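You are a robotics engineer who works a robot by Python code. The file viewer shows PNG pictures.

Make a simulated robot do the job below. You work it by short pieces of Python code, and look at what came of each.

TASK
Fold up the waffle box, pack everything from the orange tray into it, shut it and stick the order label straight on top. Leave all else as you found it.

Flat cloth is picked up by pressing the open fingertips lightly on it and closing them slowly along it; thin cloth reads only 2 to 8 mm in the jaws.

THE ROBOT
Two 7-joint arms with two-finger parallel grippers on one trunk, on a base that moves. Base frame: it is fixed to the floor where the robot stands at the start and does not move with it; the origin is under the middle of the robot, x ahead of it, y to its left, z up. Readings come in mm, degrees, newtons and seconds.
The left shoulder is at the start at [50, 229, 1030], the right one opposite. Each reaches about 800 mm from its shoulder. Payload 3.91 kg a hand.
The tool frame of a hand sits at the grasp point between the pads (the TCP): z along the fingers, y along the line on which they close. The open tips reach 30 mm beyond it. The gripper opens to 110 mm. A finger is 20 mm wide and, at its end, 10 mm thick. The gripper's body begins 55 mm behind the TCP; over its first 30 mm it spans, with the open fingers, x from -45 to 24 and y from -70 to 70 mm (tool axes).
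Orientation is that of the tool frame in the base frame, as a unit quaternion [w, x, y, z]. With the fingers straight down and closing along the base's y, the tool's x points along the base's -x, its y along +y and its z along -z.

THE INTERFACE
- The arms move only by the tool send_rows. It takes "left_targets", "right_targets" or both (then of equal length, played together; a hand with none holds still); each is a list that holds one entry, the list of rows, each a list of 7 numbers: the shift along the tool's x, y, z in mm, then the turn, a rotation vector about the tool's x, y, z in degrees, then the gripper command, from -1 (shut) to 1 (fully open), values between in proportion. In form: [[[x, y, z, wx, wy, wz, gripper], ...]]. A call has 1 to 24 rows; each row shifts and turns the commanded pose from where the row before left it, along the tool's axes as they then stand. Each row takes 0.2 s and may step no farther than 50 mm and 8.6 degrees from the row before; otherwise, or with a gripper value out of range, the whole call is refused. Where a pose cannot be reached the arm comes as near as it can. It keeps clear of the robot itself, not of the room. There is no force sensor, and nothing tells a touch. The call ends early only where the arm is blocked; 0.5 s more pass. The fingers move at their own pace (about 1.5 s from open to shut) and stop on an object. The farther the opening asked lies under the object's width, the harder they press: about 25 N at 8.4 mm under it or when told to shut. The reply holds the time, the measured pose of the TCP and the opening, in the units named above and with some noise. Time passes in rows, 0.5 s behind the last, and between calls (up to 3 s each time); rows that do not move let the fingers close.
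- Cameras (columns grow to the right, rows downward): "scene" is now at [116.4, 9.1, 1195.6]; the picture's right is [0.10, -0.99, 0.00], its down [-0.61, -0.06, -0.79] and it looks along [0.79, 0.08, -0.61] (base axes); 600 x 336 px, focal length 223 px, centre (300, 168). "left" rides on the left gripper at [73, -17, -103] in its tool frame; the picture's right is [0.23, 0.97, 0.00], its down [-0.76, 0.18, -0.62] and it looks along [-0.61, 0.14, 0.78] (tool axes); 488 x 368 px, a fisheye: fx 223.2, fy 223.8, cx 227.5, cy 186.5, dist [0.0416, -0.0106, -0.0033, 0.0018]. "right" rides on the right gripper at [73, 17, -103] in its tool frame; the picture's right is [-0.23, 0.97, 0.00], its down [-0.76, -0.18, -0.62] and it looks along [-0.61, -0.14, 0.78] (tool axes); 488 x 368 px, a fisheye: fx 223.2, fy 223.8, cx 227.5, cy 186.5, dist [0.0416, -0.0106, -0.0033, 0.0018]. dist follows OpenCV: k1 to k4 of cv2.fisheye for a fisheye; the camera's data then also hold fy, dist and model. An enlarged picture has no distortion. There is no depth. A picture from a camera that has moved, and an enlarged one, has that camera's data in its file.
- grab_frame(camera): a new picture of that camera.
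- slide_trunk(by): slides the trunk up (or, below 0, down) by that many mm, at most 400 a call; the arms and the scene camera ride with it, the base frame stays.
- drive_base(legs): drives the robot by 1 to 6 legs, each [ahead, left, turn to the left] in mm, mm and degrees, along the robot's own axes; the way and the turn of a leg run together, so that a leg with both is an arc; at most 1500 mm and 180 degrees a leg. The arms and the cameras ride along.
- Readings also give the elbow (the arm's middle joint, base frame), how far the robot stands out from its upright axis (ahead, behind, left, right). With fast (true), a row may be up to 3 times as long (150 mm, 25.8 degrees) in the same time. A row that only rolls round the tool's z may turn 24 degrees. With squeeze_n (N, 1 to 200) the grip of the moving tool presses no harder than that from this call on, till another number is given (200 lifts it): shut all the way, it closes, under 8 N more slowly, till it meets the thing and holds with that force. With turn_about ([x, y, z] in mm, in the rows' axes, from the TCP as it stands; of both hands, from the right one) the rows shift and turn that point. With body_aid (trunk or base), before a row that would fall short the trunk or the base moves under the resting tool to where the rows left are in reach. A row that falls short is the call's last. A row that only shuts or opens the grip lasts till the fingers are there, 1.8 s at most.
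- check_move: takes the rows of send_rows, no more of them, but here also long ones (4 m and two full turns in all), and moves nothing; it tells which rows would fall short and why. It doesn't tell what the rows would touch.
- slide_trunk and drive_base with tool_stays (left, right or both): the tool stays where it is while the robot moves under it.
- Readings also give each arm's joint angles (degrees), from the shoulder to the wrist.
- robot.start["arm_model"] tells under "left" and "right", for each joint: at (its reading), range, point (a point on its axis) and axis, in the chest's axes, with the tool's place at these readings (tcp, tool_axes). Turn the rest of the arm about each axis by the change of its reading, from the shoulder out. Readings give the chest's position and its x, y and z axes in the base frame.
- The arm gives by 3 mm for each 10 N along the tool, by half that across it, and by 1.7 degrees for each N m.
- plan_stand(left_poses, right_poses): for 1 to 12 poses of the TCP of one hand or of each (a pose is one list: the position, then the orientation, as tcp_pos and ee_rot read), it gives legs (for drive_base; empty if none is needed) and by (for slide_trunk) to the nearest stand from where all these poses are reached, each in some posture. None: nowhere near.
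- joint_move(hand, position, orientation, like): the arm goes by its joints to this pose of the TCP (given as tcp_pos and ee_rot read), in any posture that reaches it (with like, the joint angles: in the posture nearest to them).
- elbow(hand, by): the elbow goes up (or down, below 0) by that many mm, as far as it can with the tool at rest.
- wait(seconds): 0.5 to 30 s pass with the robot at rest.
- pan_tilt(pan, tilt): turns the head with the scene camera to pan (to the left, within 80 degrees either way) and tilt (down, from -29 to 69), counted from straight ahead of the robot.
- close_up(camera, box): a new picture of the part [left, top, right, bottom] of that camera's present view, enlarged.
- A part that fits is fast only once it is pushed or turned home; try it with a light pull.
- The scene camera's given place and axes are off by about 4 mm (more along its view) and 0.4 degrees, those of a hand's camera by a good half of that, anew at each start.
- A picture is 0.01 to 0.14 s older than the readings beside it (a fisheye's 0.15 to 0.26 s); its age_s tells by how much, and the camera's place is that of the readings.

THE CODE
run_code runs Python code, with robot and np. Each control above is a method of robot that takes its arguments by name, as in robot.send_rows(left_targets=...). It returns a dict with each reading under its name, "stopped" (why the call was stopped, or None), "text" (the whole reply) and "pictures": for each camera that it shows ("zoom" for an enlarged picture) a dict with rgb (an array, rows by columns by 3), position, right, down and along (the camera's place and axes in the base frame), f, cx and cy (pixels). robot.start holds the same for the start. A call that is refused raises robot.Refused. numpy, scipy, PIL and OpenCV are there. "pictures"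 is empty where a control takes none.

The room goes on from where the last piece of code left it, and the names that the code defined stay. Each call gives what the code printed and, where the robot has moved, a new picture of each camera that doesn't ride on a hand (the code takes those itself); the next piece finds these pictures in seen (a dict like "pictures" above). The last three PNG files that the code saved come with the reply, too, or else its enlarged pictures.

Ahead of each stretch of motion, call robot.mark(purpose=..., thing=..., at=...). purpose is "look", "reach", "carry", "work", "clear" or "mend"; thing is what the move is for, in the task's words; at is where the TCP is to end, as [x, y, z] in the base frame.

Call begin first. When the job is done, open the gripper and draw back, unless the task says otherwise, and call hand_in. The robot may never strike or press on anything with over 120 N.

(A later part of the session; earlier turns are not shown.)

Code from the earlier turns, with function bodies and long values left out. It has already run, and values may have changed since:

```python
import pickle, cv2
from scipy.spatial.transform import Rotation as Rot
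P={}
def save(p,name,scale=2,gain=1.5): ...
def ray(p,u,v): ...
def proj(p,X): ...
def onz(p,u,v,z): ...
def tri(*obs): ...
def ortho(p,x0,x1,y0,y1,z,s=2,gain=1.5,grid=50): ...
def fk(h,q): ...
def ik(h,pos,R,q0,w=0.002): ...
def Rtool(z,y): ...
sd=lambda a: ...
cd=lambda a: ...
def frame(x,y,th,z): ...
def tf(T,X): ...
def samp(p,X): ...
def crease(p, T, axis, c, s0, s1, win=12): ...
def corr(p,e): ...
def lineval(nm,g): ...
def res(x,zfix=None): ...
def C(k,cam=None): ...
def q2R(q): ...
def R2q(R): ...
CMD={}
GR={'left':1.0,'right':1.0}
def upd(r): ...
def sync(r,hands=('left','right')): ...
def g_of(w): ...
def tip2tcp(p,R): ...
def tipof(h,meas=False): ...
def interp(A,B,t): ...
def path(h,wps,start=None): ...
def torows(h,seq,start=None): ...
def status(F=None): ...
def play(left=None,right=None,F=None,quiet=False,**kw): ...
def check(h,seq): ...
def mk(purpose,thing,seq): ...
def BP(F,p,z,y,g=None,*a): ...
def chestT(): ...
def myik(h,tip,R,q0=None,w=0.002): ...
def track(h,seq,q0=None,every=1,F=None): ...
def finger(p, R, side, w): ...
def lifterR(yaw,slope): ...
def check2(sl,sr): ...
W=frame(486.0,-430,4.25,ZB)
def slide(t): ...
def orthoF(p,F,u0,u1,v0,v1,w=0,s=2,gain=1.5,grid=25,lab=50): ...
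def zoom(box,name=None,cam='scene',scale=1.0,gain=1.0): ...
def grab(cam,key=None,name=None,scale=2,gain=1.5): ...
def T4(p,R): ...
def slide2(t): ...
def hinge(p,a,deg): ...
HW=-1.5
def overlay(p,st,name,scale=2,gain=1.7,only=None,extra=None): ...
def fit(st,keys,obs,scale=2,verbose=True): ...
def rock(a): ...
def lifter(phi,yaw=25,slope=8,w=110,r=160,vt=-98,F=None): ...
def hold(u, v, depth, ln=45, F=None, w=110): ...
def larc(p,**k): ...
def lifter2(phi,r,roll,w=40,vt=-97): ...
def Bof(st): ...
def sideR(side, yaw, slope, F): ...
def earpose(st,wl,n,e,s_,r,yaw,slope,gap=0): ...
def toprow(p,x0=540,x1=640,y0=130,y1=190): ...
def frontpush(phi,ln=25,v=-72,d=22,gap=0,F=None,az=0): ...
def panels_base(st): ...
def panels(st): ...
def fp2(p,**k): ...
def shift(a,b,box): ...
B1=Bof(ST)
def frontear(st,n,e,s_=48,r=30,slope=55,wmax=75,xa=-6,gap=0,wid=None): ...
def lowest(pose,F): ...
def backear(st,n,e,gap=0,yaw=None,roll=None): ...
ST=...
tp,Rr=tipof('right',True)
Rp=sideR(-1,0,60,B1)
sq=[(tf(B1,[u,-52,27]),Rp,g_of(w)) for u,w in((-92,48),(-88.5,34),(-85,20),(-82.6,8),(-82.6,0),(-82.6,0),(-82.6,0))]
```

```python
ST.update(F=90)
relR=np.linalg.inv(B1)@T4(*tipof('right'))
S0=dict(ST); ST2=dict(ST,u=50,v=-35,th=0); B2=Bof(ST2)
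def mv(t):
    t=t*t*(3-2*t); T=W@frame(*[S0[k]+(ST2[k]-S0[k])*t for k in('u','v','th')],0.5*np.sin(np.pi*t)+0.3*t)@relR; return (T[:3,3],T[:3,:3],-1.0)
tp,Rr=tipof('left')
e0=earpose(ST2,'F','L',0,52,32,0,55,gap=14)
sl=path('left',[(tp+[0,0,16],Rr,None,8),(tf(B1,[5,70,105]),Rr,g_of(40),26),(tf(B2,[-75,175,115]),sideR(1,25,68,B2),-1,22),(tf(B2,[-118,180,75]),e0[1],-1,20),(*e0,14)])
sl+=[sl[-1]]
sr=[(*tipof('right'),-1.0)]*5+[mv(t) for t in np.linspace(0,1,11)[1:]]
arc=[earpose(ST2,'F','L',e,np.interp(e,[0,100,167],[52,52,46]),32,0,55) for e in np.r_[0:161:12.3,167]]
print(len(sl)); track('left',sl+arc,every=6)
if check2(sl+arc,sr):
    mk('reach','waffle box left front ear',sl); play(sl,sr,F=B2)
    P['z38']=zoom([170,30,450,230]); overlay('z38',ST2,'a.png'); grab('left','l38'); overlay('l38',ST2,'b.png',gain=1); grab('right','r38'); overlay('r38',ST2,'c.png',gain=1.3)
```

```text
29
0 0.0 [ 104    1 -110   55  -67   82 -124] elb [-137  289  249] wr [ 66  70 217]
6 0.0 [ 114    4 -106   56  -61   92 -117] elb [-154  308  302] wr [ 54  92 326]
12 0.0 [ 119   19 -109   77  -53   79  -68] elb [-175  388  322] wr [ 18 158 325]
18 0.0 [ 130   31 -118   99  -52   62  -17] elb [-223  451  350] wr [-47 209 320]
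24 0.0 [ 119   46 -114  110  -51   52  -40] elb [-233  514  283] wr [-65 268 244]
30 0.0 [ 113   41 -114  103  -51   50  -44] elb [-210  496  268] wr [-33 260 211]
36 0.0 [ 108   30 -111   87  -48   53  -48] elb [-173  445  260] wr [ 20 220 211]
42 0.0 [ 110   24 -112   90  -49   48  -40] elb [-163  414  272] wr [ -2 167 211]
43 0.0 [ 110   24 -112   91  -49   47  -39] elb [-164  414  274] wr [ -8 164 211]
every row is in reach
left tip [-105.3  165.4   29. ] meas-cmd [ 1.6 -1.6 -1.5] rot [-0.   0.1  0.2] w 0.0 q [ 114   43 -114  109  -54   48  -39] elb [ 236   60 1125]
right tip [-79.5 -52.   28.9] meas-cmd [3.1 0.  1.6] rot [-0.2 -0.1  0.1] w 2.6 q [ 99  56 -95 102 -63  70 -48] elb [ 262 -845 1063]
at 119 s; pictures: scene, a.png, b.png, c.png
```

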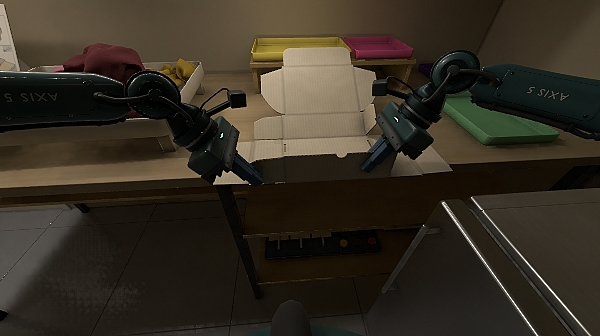

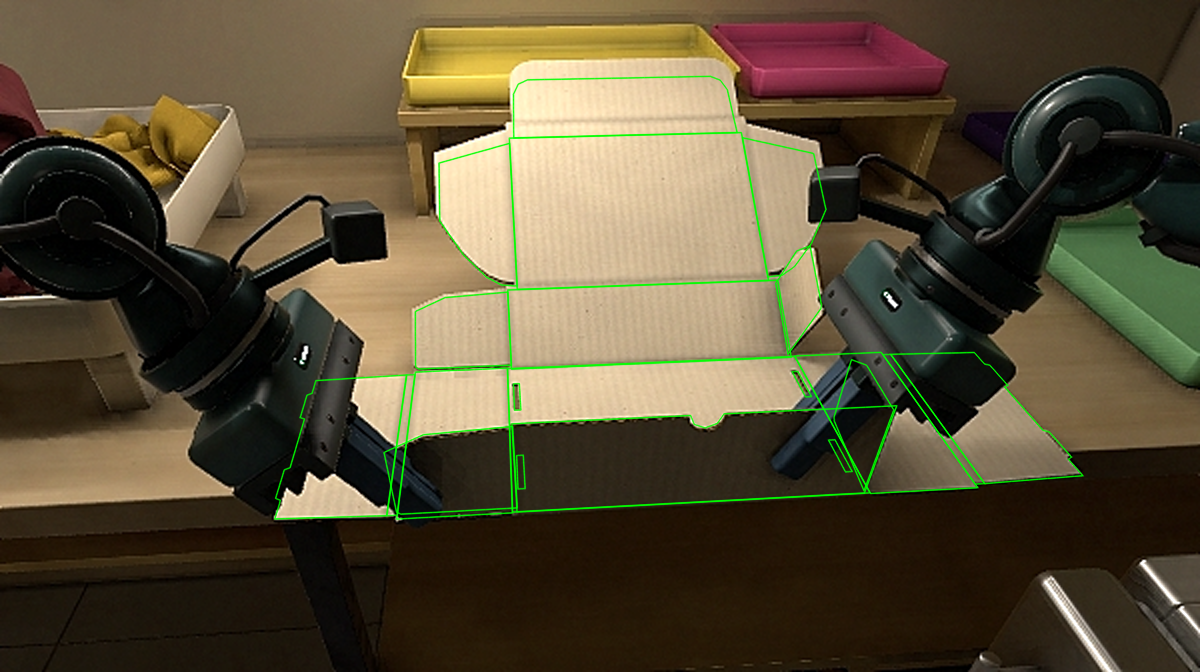

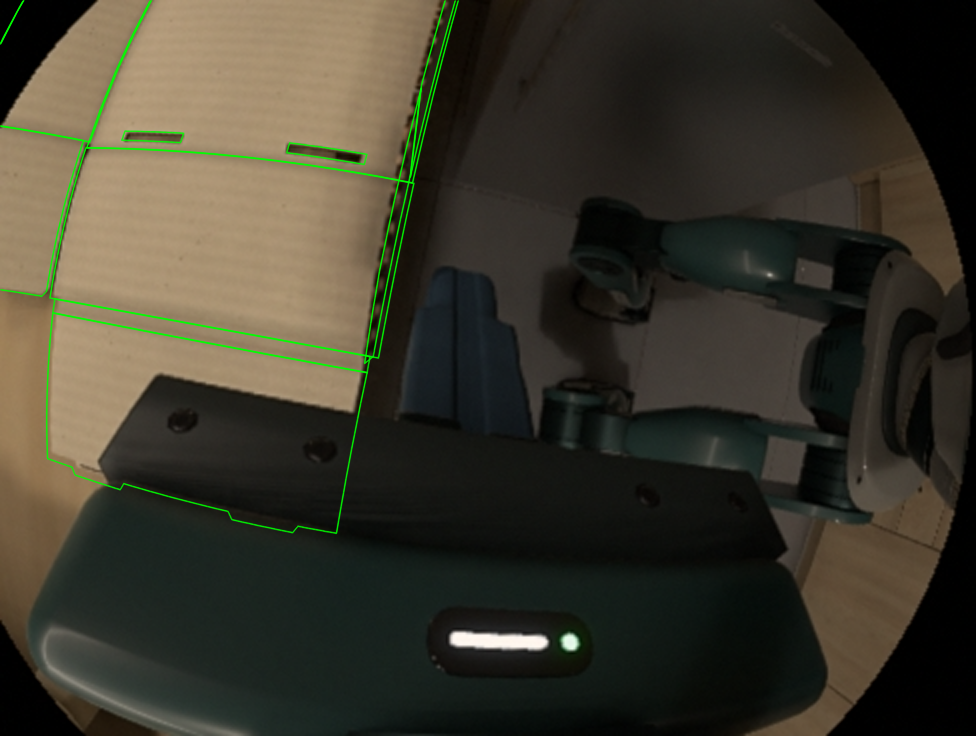

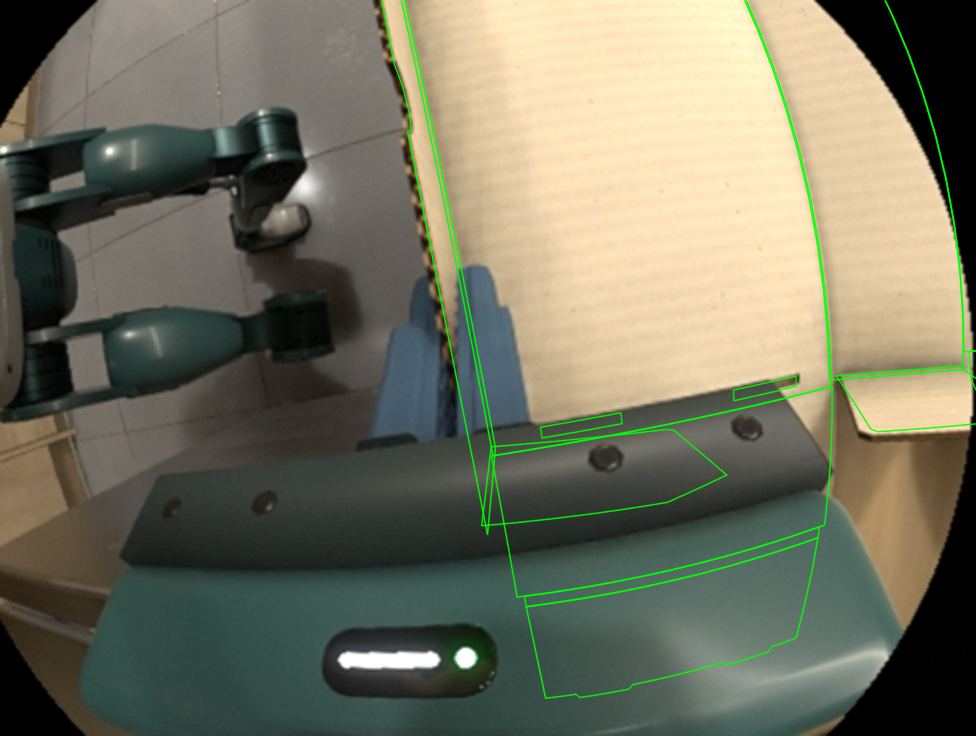

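```python
ST=dict(ST2,u=50.5); B1=B2=Bof(ST)
mk('work','waffle box left front ear',arc); play(left=arc+[arc[-1]],F=B2)
grab('left','l39'); overlay('l39',dict(ST,eFL=172),'a.png',gain=1.2); grab('right','r39','b.png',gain=1.2)
```

```text
left tip [-58.1  72.5  29.7] meas-cmd [ 0.7 -0.6 -0.8] rot [0.  0.  0.3] w 0.0 q [ 110   24 -112   91  -50   47  -38] elb [ 296  -30 1125]
right tip [-80.  -52.5  28.9] meas-cmd [ 3.1 -0.5  1.6] rot [-0.2 -0.  -0.1] w 2.6 q [ 99  56 -95 102 -63  71 -48] elb [ 262 -845 1064]
at 123 s; pictures: scene, a.png, b.png
```

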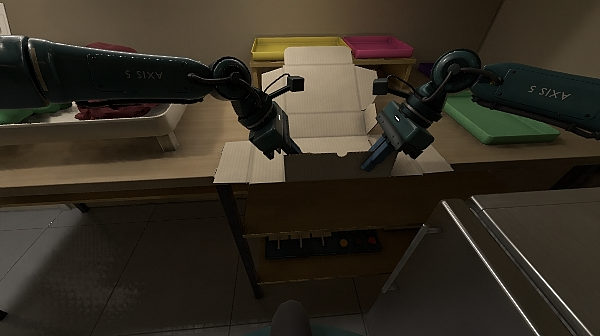

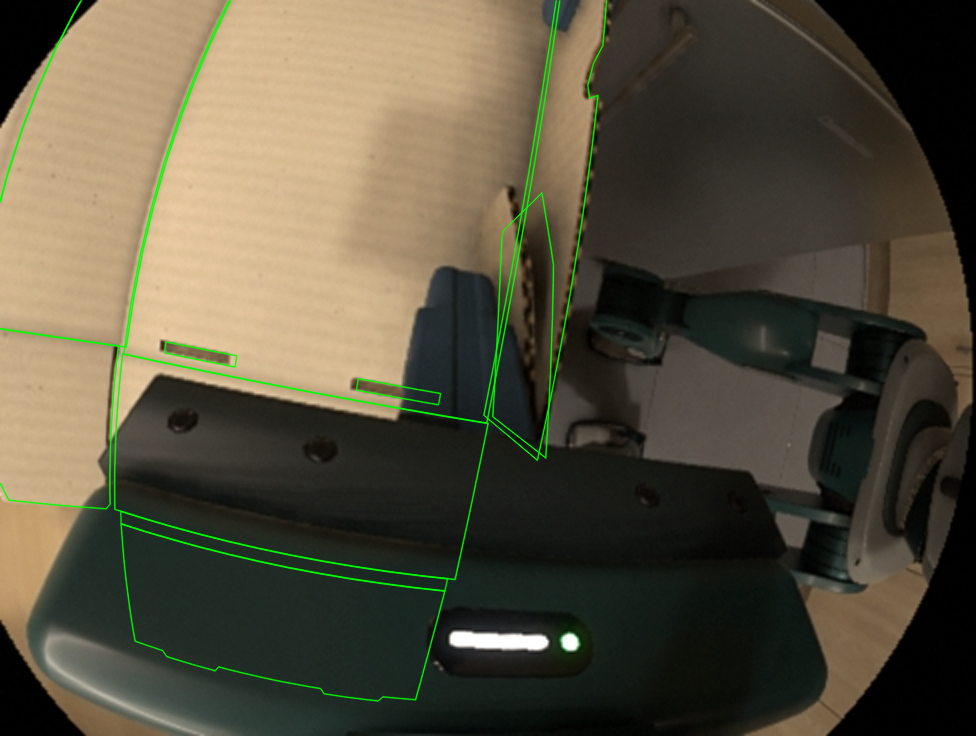

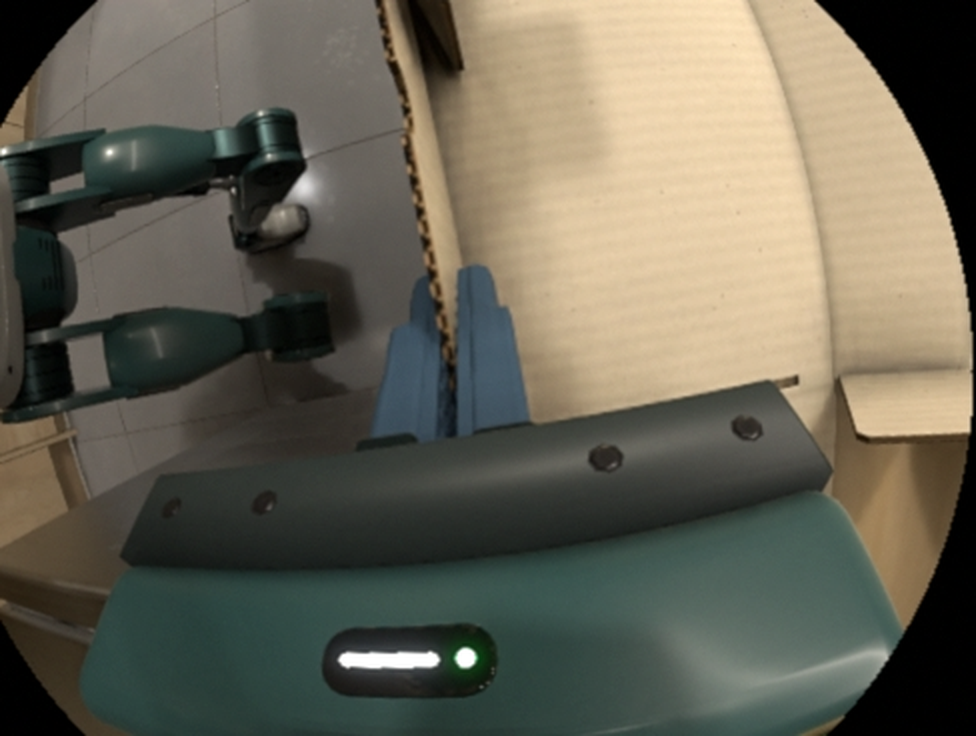

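```python
arc=[earpose(ST,'F','L',e,np.interp(e,[0,100,167],[52,52,46]),32,0,55) for e in np.r_[173,178,178,np.arange(165,59,-15)]]
mk('work','waffle box left front ear',arc); play(left=arc+[arc[-1]],F=B2)
grab('left','l40'); overlay('l40',dict(ST,eFL=88),'a.png',gain=1.2)
robot.mark(purpose='reach',thing='waffle box left back ear',at=[float(v) for v in CMD['left'][0]+70*W[:3,0]])
r=robot.drive_base(legs=[[70,0,0]],tool_stays='right'); upd(r); print(r['stopped'],r['robot x, y, heading'],r['chest position']); status(B2); sync(r)
P['z41']=zoom([150,30,480,250]); overlay('z41',dict(ST,eFL=88),'b.png'); grab('right','r41'); overlay('r41',dict(ST,eFL=88),'c.png',gain=1.2)
```

```text
left tip [-40.9 152.   29.3] meas-cmd [ 2.2 -0.8 -1.2] rot [0.  0.  0.3] w 0.0 q [ 109   35 -112   92  -49   53  -48] elb [ 267   22 1116]
right tip [-80.5 -51.8  28.8] meas-cmd [2.6 0.2 1.5] rot [-0.4  0.1  0.2] w 2.6 q [ 99  55 -95 102 -63  71 -48] elb [ 262 -844 1062]
None [57.2, -384.4, 3.7] [60.6, -383.8, 1035.1]
left tip [ 27.5 151.6  28.5] meas-cmd [70.7 -1.1 -2. ] rot [-0.1  0.2  0.2] w 0.0 q [ 109   35 -112   92  -49   53  -48] elb [ 337   27 1112]
right tip [-80.3 -51.8  28.8] meas-cmd [2.8 0.2 1.5] rot [-0.3  0.   0.1] w 2.6 q [101  64 -95 118 -65  68 -40] elb [ 293 -868 1061]
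at 127 s; pictures: scene, a.png, b.png, c.png
```

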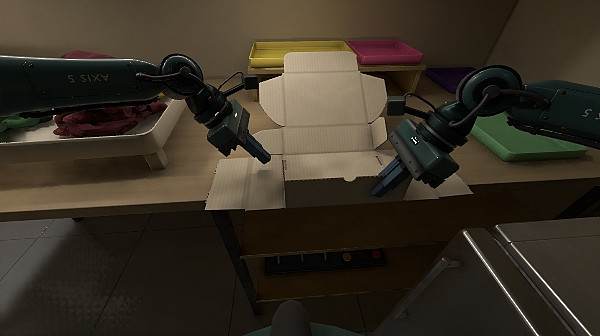

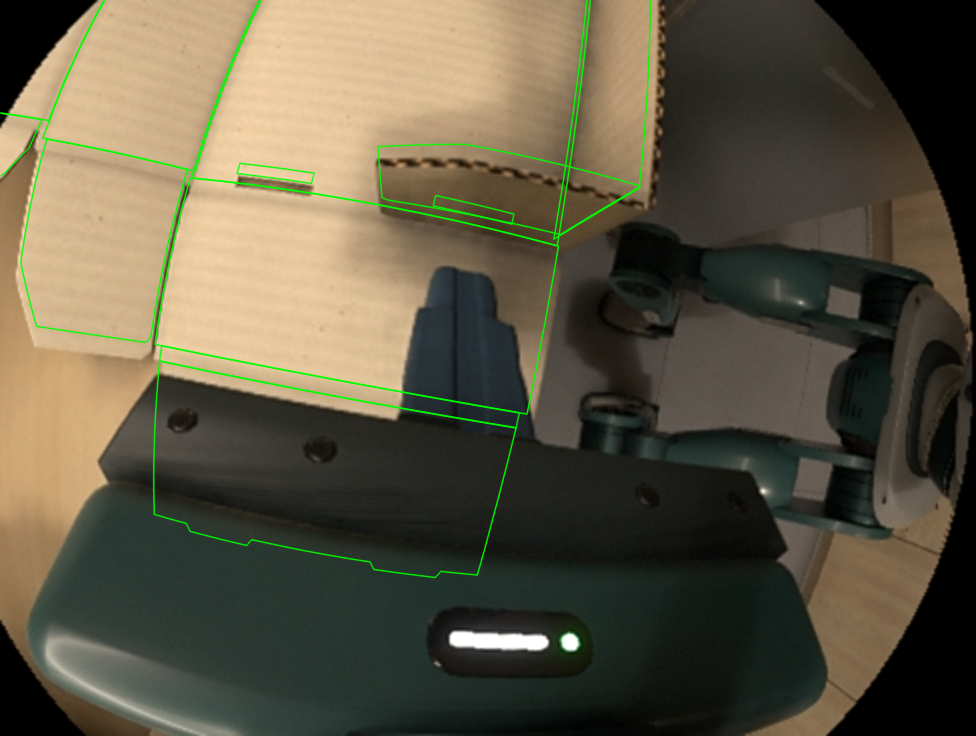

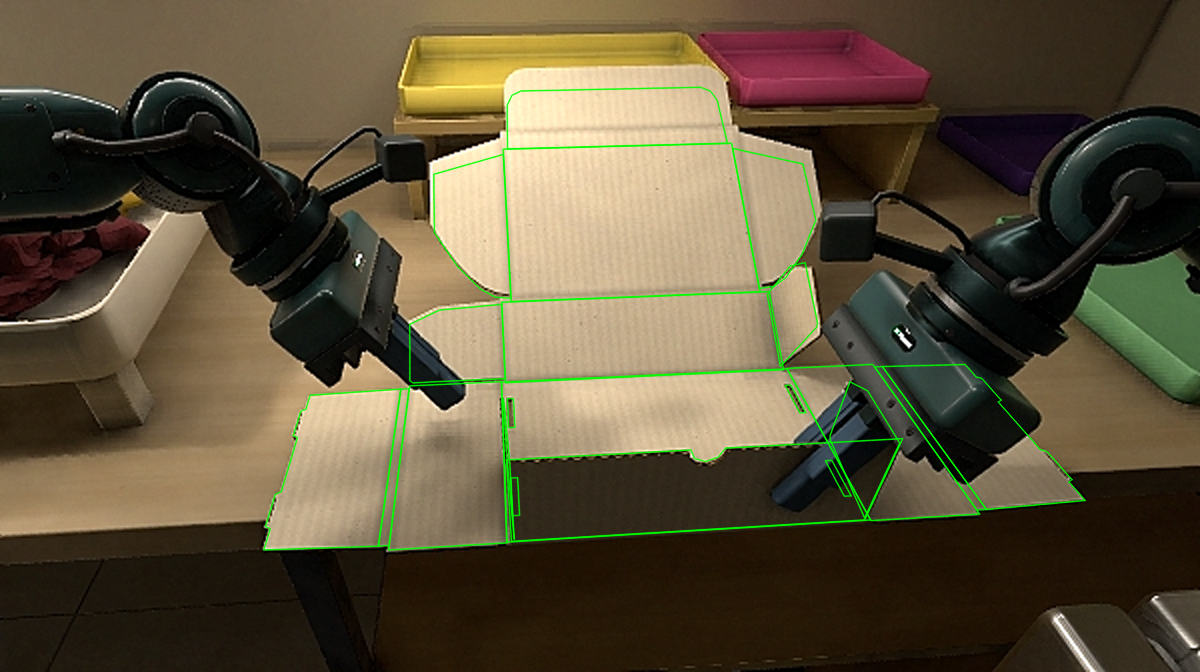

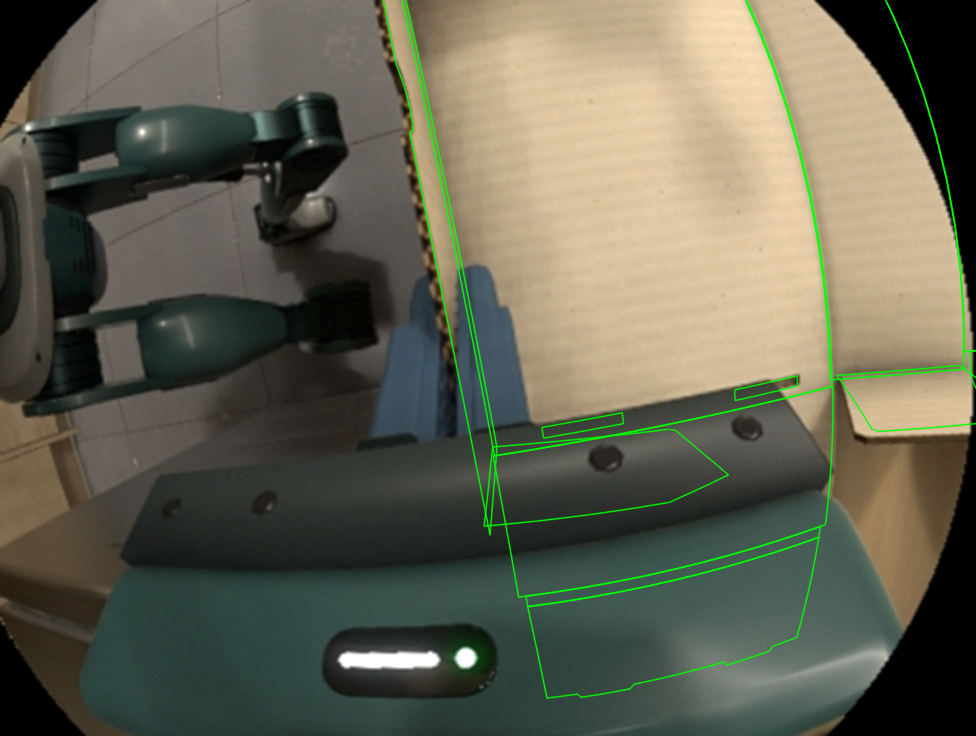

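```python
ST=fit(dict(ST,eFL=89),['B','lid'],[('z41','lid',(313,-107),(738,124)),('z41','lid',(313,107),(501,131)),('z41','fR',(287,-170.5),(810,150)),('z41','fL',(287,170.5),(430,161)),('z41','lid',(157,-107),(760,287)),('z41','lid',(157,107),(509,295)),('z41','eBL',(149,167),(439,308))])
b0=backear(ST,'L',0,gap=0.5,yaw=16); b0=(b0[0]+B2[:3,:3]@[-4,0,-1.5],b0[1],b0[2]); print(tf(np.linalg.inv(B2),b0[0]),lowest(b0,B2))
es=np.r_[5,np.arange(14,171,12),174,177]
arc=[backear(ST,'L',e,yaw=np.interp(e,[30,120],[16,5])) for e in es]
arc=[(a[0]+B2[:3,:3]@np.array([-7,-5,-1])*np.interp(e,[0,14,50,90],[0.6,1,1,0]),a[1],a[2]) for a,e in zip(arc,es)]
pre=b0[0]+B2[:3,:3]@[0,18,6]
sq=path('left',[(pre+B2[:3,:3]@[-25,0,22],b0[1],-1,22),(pre,b0[1],-1,14),(*b0,9)]); sq+=[sq[-1]]*2
track('left',sq+arc,every=4); check('left',sq+arc)
```

```text
{'B': 33.7, 'lid': 2.2} res [2.1 1.4 1.6 1.3 1.2 2.  0.1]
[126.63 194.91  10.56] (np.float64(-1.4), np.float64(6.3))
0 0.0 [ 110   39 -113   96  -54   46  -48] elb [-127  485  260] wr [ 66 261 205]
4 0.0 [ 112   49 -124  106  -88   13  -32] elb [-163  527  254] wr [ 30 318 156]
8 0.0 [ 106   46 -121   99  -83   12  -40] elb [-144  513  234] wr [ 55 312 132]
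12 0.0 [ 107   43 -123   99  -89   10  -32] elb [-136  503  241] wr [ 55 300 128]
16 0.0 [ 110   43 -119  106 -106   19  -11] elb [-141  505  254] wr [ 27 271 167]
20 0.0 [ 113   39 -117  107 -101   22  -14] elb [-131  484  272] wr [ 18 235 192]
24 0.0 [ 110   30 -116  102 -103   23  -11] elb [-104  441  270] wr [ 27 186 180]
28 0.0 [ 108   25 -116   98 -106   23   -8] elb [-91 420 260] wr [ 40 168 162]
29 0.0 [ 107   25 -117   97 -106   23   -8] elb [-90 419 259] wr [ 41 167 160]
left every row is in reach
at 127 s; pictures: scene
```

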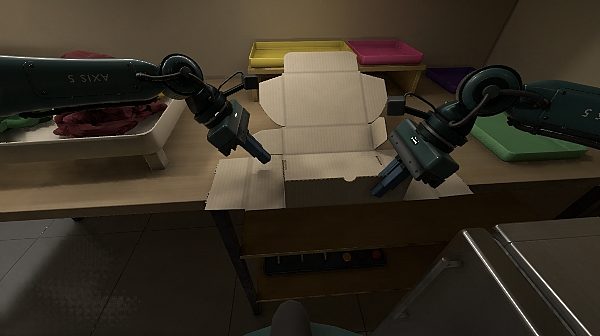

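```python
def backear(st,n,e,gap=0,yaw=None,sg0=48):
    side=1 if n=='L' else -1; k='eB'+n; Ts=panels(dict(st,**{k:e}))[0]; T=Ts[k]; Tw=Ts['B']
    sg=np.interp(e,[0,170],[sg0,50]); r=np.interp(e,[20,130],[47,24])
    yaw=np.interp(e,[30,120],[12,5]) if yaw is None else yaw
    z=np.array([0,-side*cd(sg),-sd(sg)]); R=Rot.from_euler('z',side*-yaw*-1,degrees=True).as_matrix()@Tw[:3,:3]@Rtool(z,np.cross(z,[0,0,1.])); nrm=-T[:3,2]
    if e<=sg:
        ed=T[:3,0]; m=np.cross(R[:,2],ed); m/=np.linalg.norm(m); m*=np.sign(m@R[:,0])
        p=tf(T,[81.4+r,side*191.5,-3])+np.interp(e,[0,sg0],[9,17])*R[:,2]-m*(10*(abs(m@R[:,0])+abs(m@R[:,1]))+gap)
    else: p=tf(T,[81.4+r,side*(115+np.interp(e,[sg0,100,170],[59.5,56,46])),-3])+nrm*(10*abs(nrm@R[:,0])+10*abs(nrm@R[:,1])+gap)
    return (p,R,-1.0)
b0=backear(ST,'L',0,gap=0.5); b0=(b0[0]+B2[:3,:3]@[-3,0,-0.5],b0[1],b0[2]); print(tf(np.linalg.inv(B2),b0[0]),lowest(b0,B2),np.linalg.inv(B2)[:3,:3]@b0[1])
arc=[backear(ST,'L',e) for e in es]
arc=[(a[0]+B2[:3,:3]@np.array([-7,-4,-1])*np.interp(e,[0,14,50,90],[0.5,1,1,0]),a[1],a[2]) for a,e in zip(arc,es)]
pre=b0[0]+B2[:3,:3]@[0,16,8]
sq=path('left',[(pre+B2[:3,:3]@[-25,0,22],b0[1],-1,22),(pre,b0[1],-1,14),(*b0,9)]); sq+=[sq[-1]]*2
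track('left',sq+arc,every=4)
if check2(sq+arc,[(*tipof('right'),-1.0)]):
    mk('reach','waffle box left back ear',sq); play(left=sq,F=B2)
    grab('left','l42'); overlay('l42',ST,'a.png',gain=1.1); P['z42']=zoom([120,70,300,200],'b.png',scale=2,gain=1.7)
```

```text
[126.95 196.03  11.66] (np.float64(0.5), np.float64(16.5)) [[-0.21 -0.81  0.54]
 [-0.8  -0.17 -0.57]
 [ 0.56 -0.55 -0.62]]
0 0.0 [ 111   38 -114   95  -54   47  -47] elb [-125  481  263] wr [ 68 257 208]
4 0.0 [ 116   46 -124  105  -90   20  -29] elb [-157  516  270] wr [ 33 302 178]
8 0.0 [ 110   42 -124   99  -88   17  -32] elb [-136  499  255] wr [ 58 294 152]
12 0.0 [ 111   40 -124  100  -93   17  -25] elb [-133  492  261] wr [ 53 282 153]
16 0.0 [ 116   39 -122  107 -101   22  -12] elb [-138  487  282] wr [ 22 250 189]
20 0.0 [ 117   34 -120  106  -99   23  -12] elb [-124  463  292] wr [ 17 214 201]
24 0.0 [ 112   26 -119  101 -105   22   -7] elb [-99 425 279] wr [ 30 174 176]
28 0.0 [ 109   24 -119   97 -106   21   -7] elb [-91 415 268] wr [ 41 167 160]
every row is in reach
left tip [127.6 195.6  11.8] meas-cmd [ 0.6 -0.4  0.1] rot [ 0.3  0.  -0.3] w 0.0 q [ 110   40 -124   98  -90   17  -30] elb [ 321   52 1106]
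right tip [-80.4 -51.9  28.9] meas-cmd [-0.1 -0.1  0.1] rot [-0.   0.  -0.1] w 2.6 q [101  64 -95 118 -65  68 -40] elb [ 293 -868 1061]
at 130 s; pictures: scene, a.png, b.png
```

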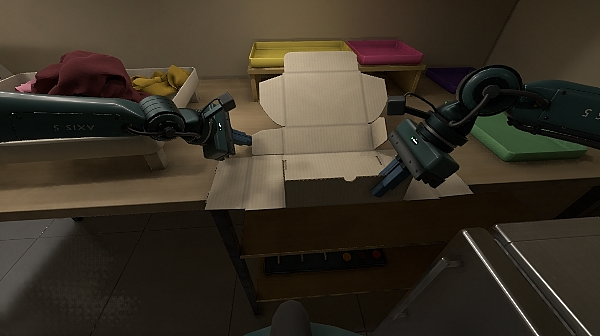

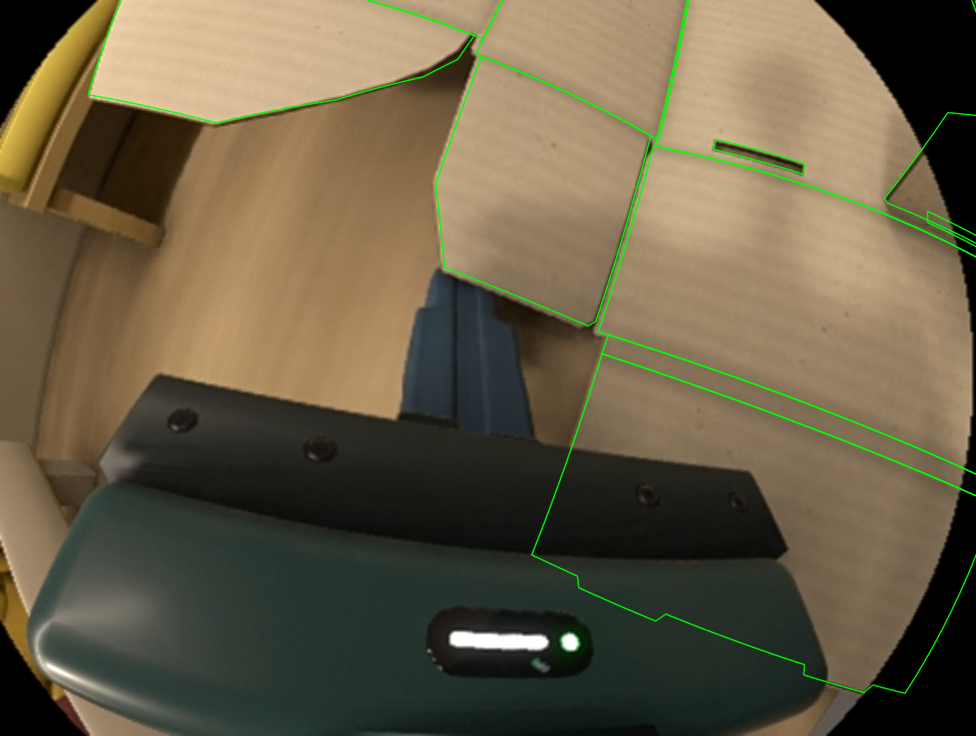

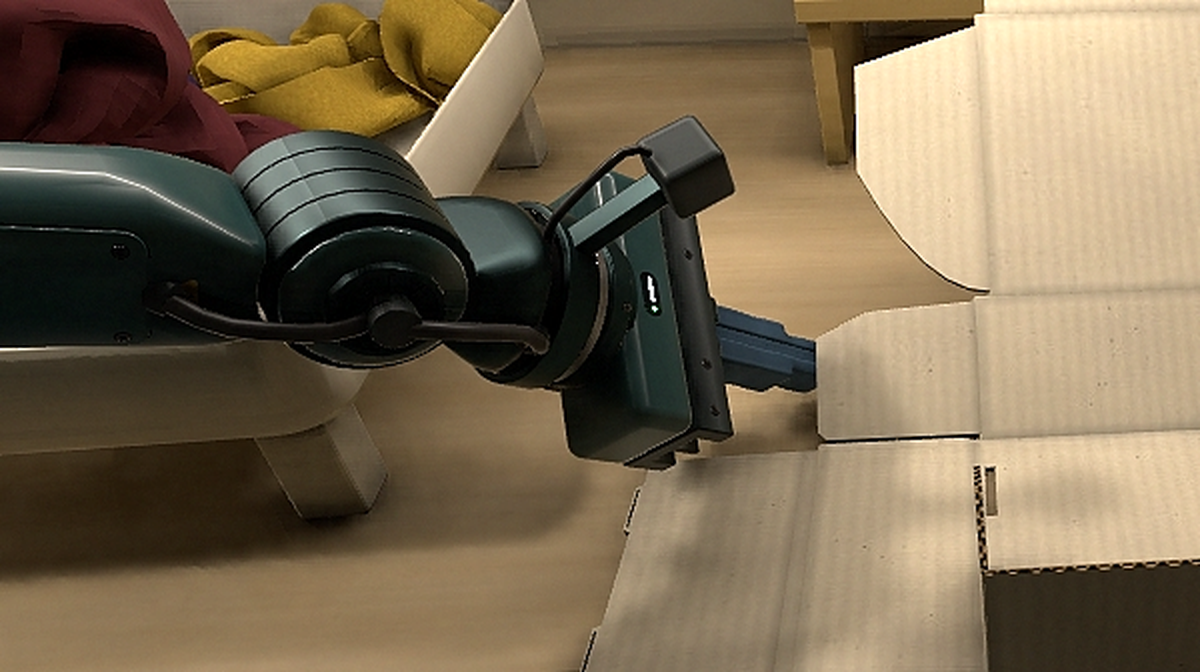

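```python
from matplotlib.path import Path as MPath
```

```text
Traceback (most recent call last):
  File "code68", line 2, in <module>
    from matplotlib.path import Path as MPath
ModuleNotFoundError: No module named 'matplotlib'
at 130 s; pictures: none, as the robot has not moved
```

```python
_S={}
def ppts(k,poly):
    if k not in _S:
        a=np.array(poly,np.float32); g=np.array([(x,y) for x in np.arange(a[:,0].min(),a[:,0].max(),6) for y in np.arange(a[:,1].min(),a[:,1].max(),6) if cv2.pointPolygonTest(a,(float(x),float(y)),False)>=0]).reshape(-1,2)
        e=np.concatenate([np.linspace(a[i],a[(i+1)%len(a)],max(2,int(np.linalg.norm(a[i]-a[(i+1)%len(a)])/2.5))) for i in range(len(a))])
        X=np.concatenate([g,e]); _S[k]=np.c_[X,np.full(len(X),-1.5)]
    return _S[k]
def gboxes(h,w):
    cy=-17 if h=='left' else 17; b={}
    for s_,n in((1,'+'),(-1,'-')):
        lo,hi=sorted((s_*w/2,s_*(w/2+10))); b['tip'+n]=([-10,lo,-30],[10,hi,0])
        lo,hi=sorted((s_*w/2,s_*(w/2+16))); b['fin'+n]=([-11,lo,-92],[11,hi,-30])
    b['body']=([-24,-64,-142],[24,64,-85]); b['grey']=([-45,-21,-138],[-24,21,-96]); b['neck']=([-38,-38,-200],[38,38,-142]); b['wrist']=([-46,-46,-262],[46,46,-180])
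    b['cam']=([60,cy-20,-172],[104,cy+20,-122]); b['stalk']=([30,cy-12,-172],[65,cy+12,-150]); return b
def clear(h,pose,st,skip=(),lim=8):
    p,R,g=pose[:3]; T,O=panels(st); out=[]
    for k in O:
        if k.startswith('slot'): continue
        X=(tf(T[k],ppts(k,O[k]))-p)@R
        for n,(lo,hi) in gboxes(h,(g+1)*55).items():
            if (k,n) in skip or (k,n[:3]) in skip: continue
            q=np.maximum(np.array(lo)-X,X-np.array(hi)); d=(np.linalg.norm(np.maximum(q,0),axis=1)+np.minimum(q.max(1),0)).min()-1.5
            if d<lim: out.append(f'{k}/{n}:{d:.1f}')
    return out
for a,e in zip(arc,es): print(int(e),clear('left',a,dict(ST,eBL=e),skip=[('eBL','tip')]))
```

```text
5 []
14 []
26 []
38 []
50 []
62 []
74 []
86 []
98 []
110 []
122 []
134 ['eFL/body:7.3']
146 ['eFL/body:0.5']
158 ['eFL/body:-3.4']
170 ['B/tip+:6.7', 'B/tip-:6.8', 'eFL/body:-4.2']
174 ['B/tip+:4.0', 'B/tip-:4.1', 'eFL/body:-4.2']
177 ['B/tip+:2.0', 'B/tip-:2.1', 'eFL/body:-4.3']
at 130 s; pictures: none, as the robot has not moved
```

```python
def be2(e,dv=0):
    a=backear(ST,'L',e,yaw=np.interp(e,[30,90,150],[12,6,-16]))
    return (a[0]+B2[:3,:3]@np.array([-7,-4,-1])*np.interp(e,[0,14,50,90],[0.5,1,1,0])*(1-dv),a[1],a[2])
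es=np.r_[5,np.arange(14,171,12),175,178]
arc=[be2(e) for e in es]
print([(int(e),c) for a,e in zip(arc,es) for c in [clear('left',a,dict(ST,eBL=e),skip=[('eBL','tip'),('B','tip')])] if c])
if check2(arc,[(*tipof('right'),-1.0)]):
    mk('work','waffle box left back ear',arc); play(left=arc+[arc[-1]],F=B2)
    grab('left','l43'); overlay('l43',dict(ST,eBL=175),'a.png',gain=1.1); P['z43']=zoom([150,30,480,250]); overlay('z43',dict(ST,eBL=175),'b.png')
```

```text
[]
every row is in reach
left tip [96.4 69.  21.2] meas-cmd [ 0.9 -0.3  0.7] rot [ 0.1 -0.  -0.1] w 0.0 q [ 94  28 -99  84 -64  36 -74] elb [ 367   -3 1050]
right tip [-80.1 -51.9  29.2] meas-cmd [ 0.1 -0.   0.3] rot [ 0.2 -0.1 -0.4] w 2.6 q [101  65 -95 118 -65  68 -40] elb [ 292 -868 1060]
at 133 s; pictures: scene, a.png, b.png
```

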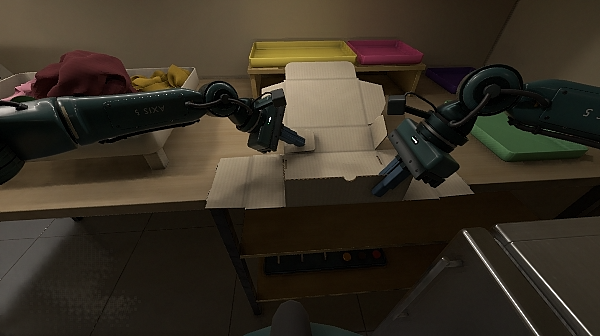

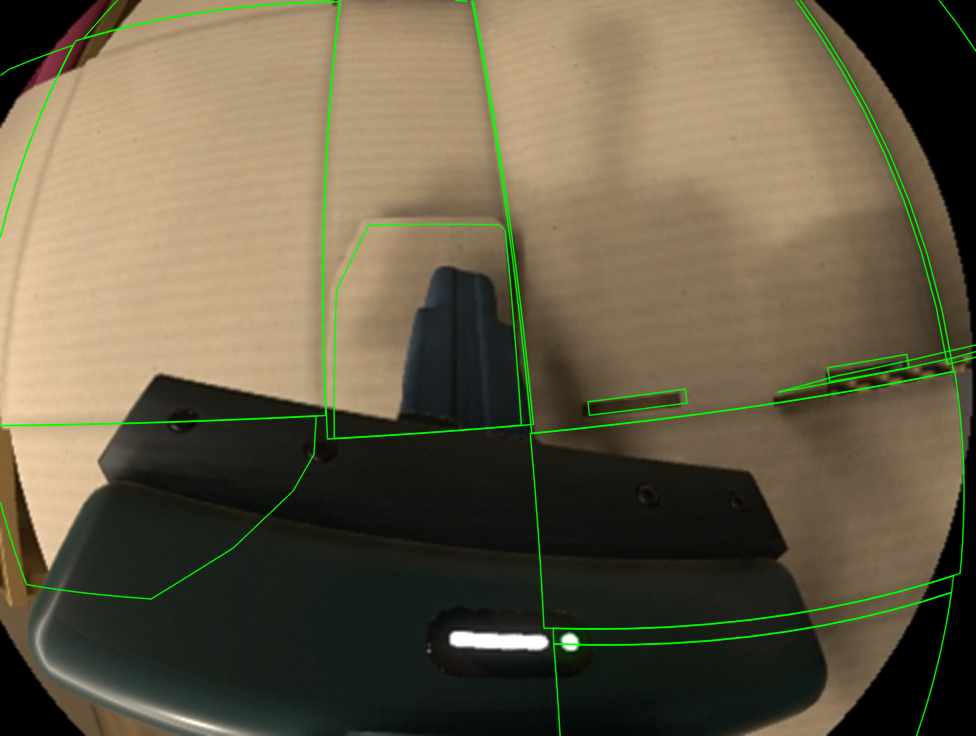

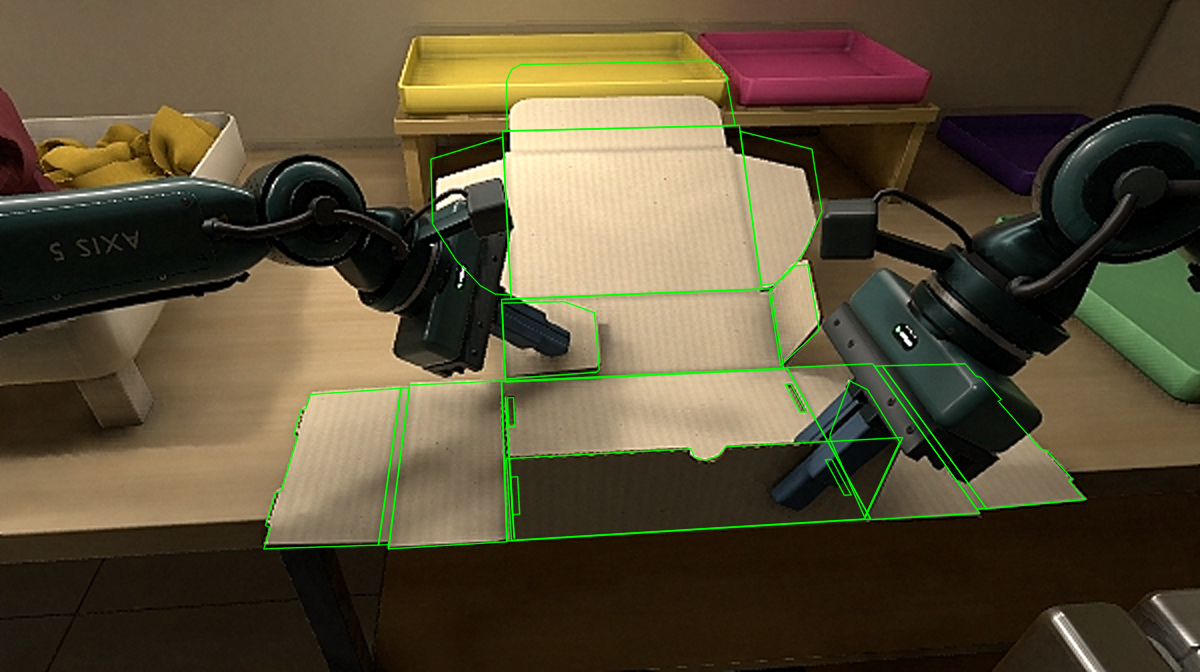

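```python
SG=35; DD=39
def qpose(st,B,g=-1.0,back=0,dv=0,dn=0):
    R0=Rtool([cd(SG),0,-sd(SG)],[0,1,0]); p0=np.array([-5,115+dv,54.1])+(DD-back)*R0[:,2]-(10-dn)*R0[:,0]
    T=Bof(st)@hinge([81.4,0,HW],[0,-1,0],B-90)@T4(p0,R0); return (T[:3,3],T[:3,:3],g)
stq=dict(ST,eBL=90,eFL=89)
for Bq in(32,50,70,85,90): print(Bq,clear('left',qpose(ST,Bq,g_of(3)),dict(stq,B=Bq),skip=[('eBL','tip'),('eBL','fin')],lim=16))
rel=[be2(e,1) for e in np.arange(165,59,-15)]
q0=qpose(ST,33,g_of(36),back=45)
sq=rel+path('left',[(tf(B2,[80,150,100]),interp(rel[-1],q0,0.5)[1],g_of(15),20),(*q0,20)],start=rel[-1]); sq+=[sq[-1]]*2
print([(i,c) for i,a in enumerate(sq[8:]) for c in [clear('left',a,dict(stq,B=33))] if c])
arcq=[qpose(ST,b) for b in np.linspace(33,90,9)]
track('left',sq+arcq,every=5)
if check2(sq+arcq,[(*tipof('right'),-1.0)]):
    mk('reach','waffle box left back ear',sq); play(left=sq,F=B2)
    grab('left','l44'); overlay('l44',stq,'a.png',gain=1.1); P['z44']=zoom([150,10,480,250]); overlay('z44',stq,'b.png')
```

```text
32 []
50 []
70 []
85 ['F/cam:13.6', 'eFL/tip+:10.6', 'eFL/fin+:6.4', 'eFL/tip-:10.9', 'eFL/fin-:6.9', 'eFL/body:11.8', 'eFL/cam:14.5']
90 ['F/body:14.4', 'eFL/tip+:5.8', 'eFL/fin+:-1.3', 'eFL/tip-:6.3', 'eFL/fin-:1.2', 'eFL/body:0.3']
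[]
0 0.0 [ 95  29 -99  86 -65  36 -73] elb [-89 438 201] wr [ 90 199 168]
5 0.0 [ 112   37 -113  106  -97   28  -19] elb [-126  478  267] wr [ 21 224 202]
10 0.0 [ 108   38 -104   96  -73   44  -60] elb [-123  481  255] wr [ 61 244 239]
15 0.0 [109  24 -98  75 -62  73 -96] elb [-93 414 273] wr [113 197 302]
20 0.0 [ 110    2 -101   47  -64   95 -129] elb [-77 297 283] wr [147 101 325]
25 0.0 [ 110    5 -104   62  -71   86 -125] elb [-75 315 280] wr [113  80 282]
30 0.0 [ 118   14 -113  107 -110   70  -80] elb [-96 359 318] wr [-49  80 217]
32 0.0 [ 117   10 -117  117 -130   77  -62] elb [-91 343 312] wr [-97  80 166]
every row is in reach
left tip [ 91.  114.  107.3] meas-cmd [-0.2 -1.   0.4] rot [ 0.2  0.1 -0.1] w 35.9 q [ 112   -3 -106   41  -62   97 -137] elb [ 386 -167 1142]
right tip [-80.3 -51.8  28.9] meas-cmd [-0.1  0.   0.1] rot [ 0.   0.  -0.2] w 2.6 q [101  64 -95 118 -65  68 -40] elb [ 291 -869 1061]
at 138 s; pictures: scene, a.png, b.png
```

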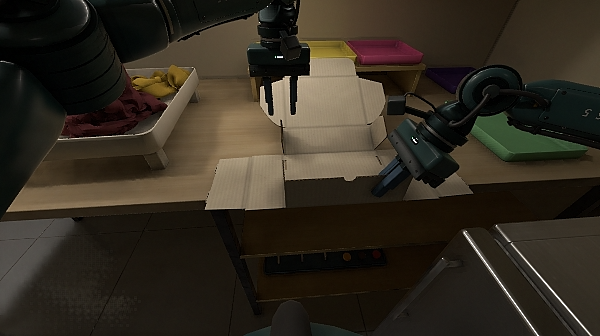

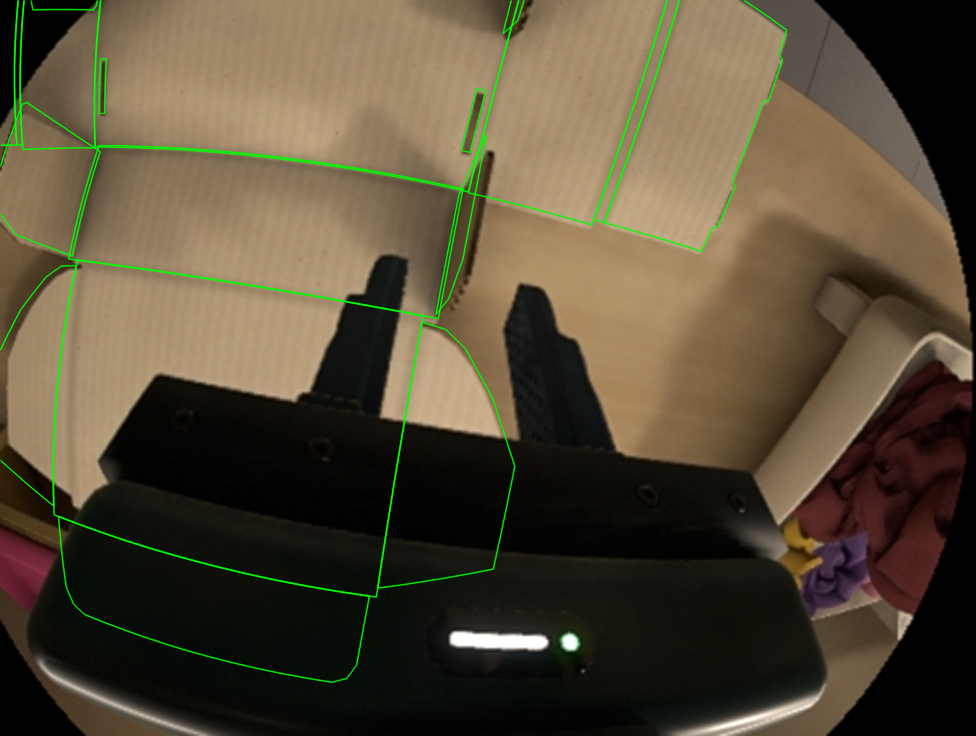

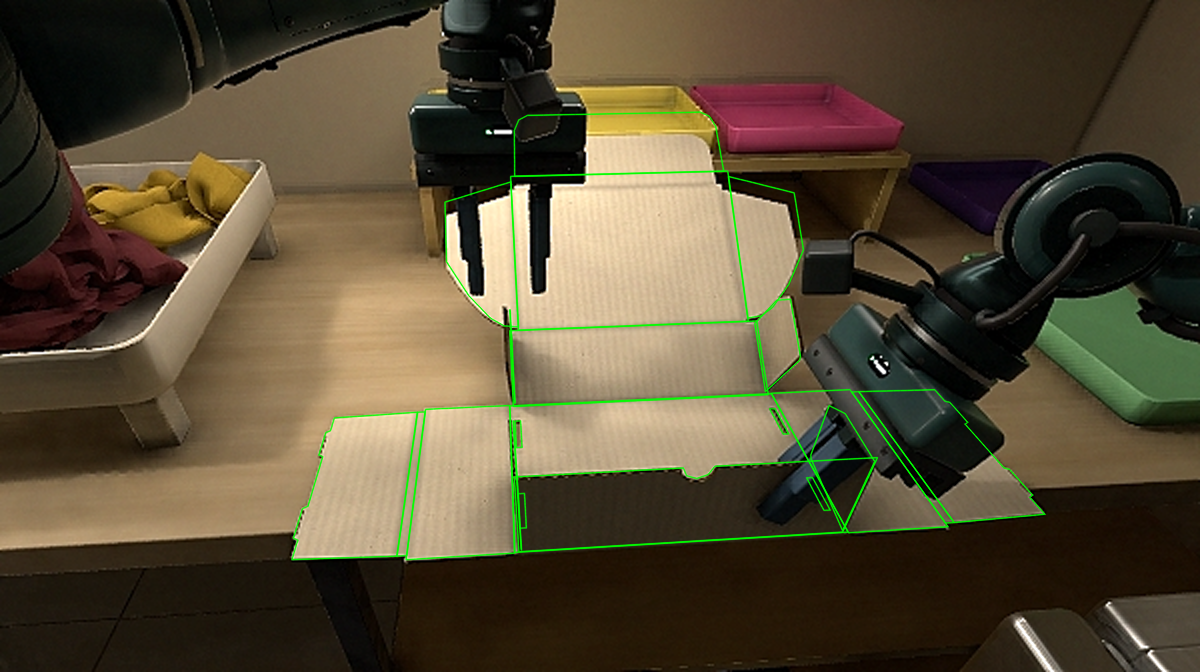

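```python
ST=fit(dict(ST,eBL=88,eFL=89),['u','v','th','B','lid','eBL'],[('l44','eBL',(86,191,-1.5),(489,152)),('l44','lid',(157,107),(424,321)),('l44','lid',(157,-107),(80,267)),('l44','base',(83,-115),(98,149)),('l44','base',(26,111.7),(477,90)),('l44','iL',(76,269),(701,251)),('l44','iL',(-76,269),(786,32)),('z44','eBL',(137,191.5,-1.5),(506,307)),('z44','fR',(287,-170.5),(786,204)),('z44','lid',(157,-107),(747,321)),('z44','iL',(-76,269),(292,558)),('z44','iR',(-76,-269),(1045,513))])
B2=Bof(ST); Bq=ST['B']
sq=path('left',[(*qpose(ST,Bq,g_of(30),back=20,dv=-1),13),(*qpose(ST,Bq,g_of(24),dv=-3),10)])
sq+=[qpose(ST,Bq,g_of(w),dv=-5) for w in(10,0,0,0,0)]
mk('reach','waffle box left back ear',sq); play(left=sq,F=B2)
grab('left','l45'); overlay('l45',dict(ST,eBL=95),'a.png',gain=1.1)
arcq=[qpose(ST,b,dv=-5) for b in np.r_[np.linspace(Bq,76,9)[1:],80,83,83]]
mk('work','waffle box back wall',arcq); play(left=arcq,F=B2)
grab('left','l46'); overlay('l46',dict(ST,eBL=95,B=83),'b.png',gain=1.1); P['z46']=zoom([150,10,480,250]); overlay('z46',dict(ST,eBL=95,B=83),'c.png')
```

```text
{'u': 51.1, 'v': -35.4, 'th': 0.0, 'B': 29.9, 'lid': 0.2, 'eBL': 88.8} res [1.  1.8 0.8 1.  1.8 0.7 1.  0.7 1.1 0.7 0.9 0.5]
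left tip [ 93.5 111.4  60.6] meas-cmd [ 0.5  1.4 -0.8] rot [ 0.5 -0.1  0.1] w 2.5 q [ 106   -5 -107   38  -63   96 -138] elb [ 393 -180 1117]
right tip [-82.8 -52.4  27.4] meas-cmd [-1.9 -1.  -1.4] rot [-0.   0.1 -0.6] w 2.6 q [101  65 -95 118 -65  68 -40] elb [ 292 -870 1063]
left tip [ 37.3 112.7  45.4] meas-cmd [-0.8  2.7 -0.1] rot [ 0.  -0.1  0.2] w 2.5 q [ 127    7 -123  112 -115   64  -65] elb [ 346 -114 1209]
right tip [-82.9 -52.4  27.4] meas-cmd [-2.1 -1.  -1.5] rot [ 0.1  0.2 -0.4] w 2.6 q [101  65 -95 118 -65  68 -40] elb [ 292 -870 1063]
at 143 s; pictures: scene, a.png, b.png, c.png
```

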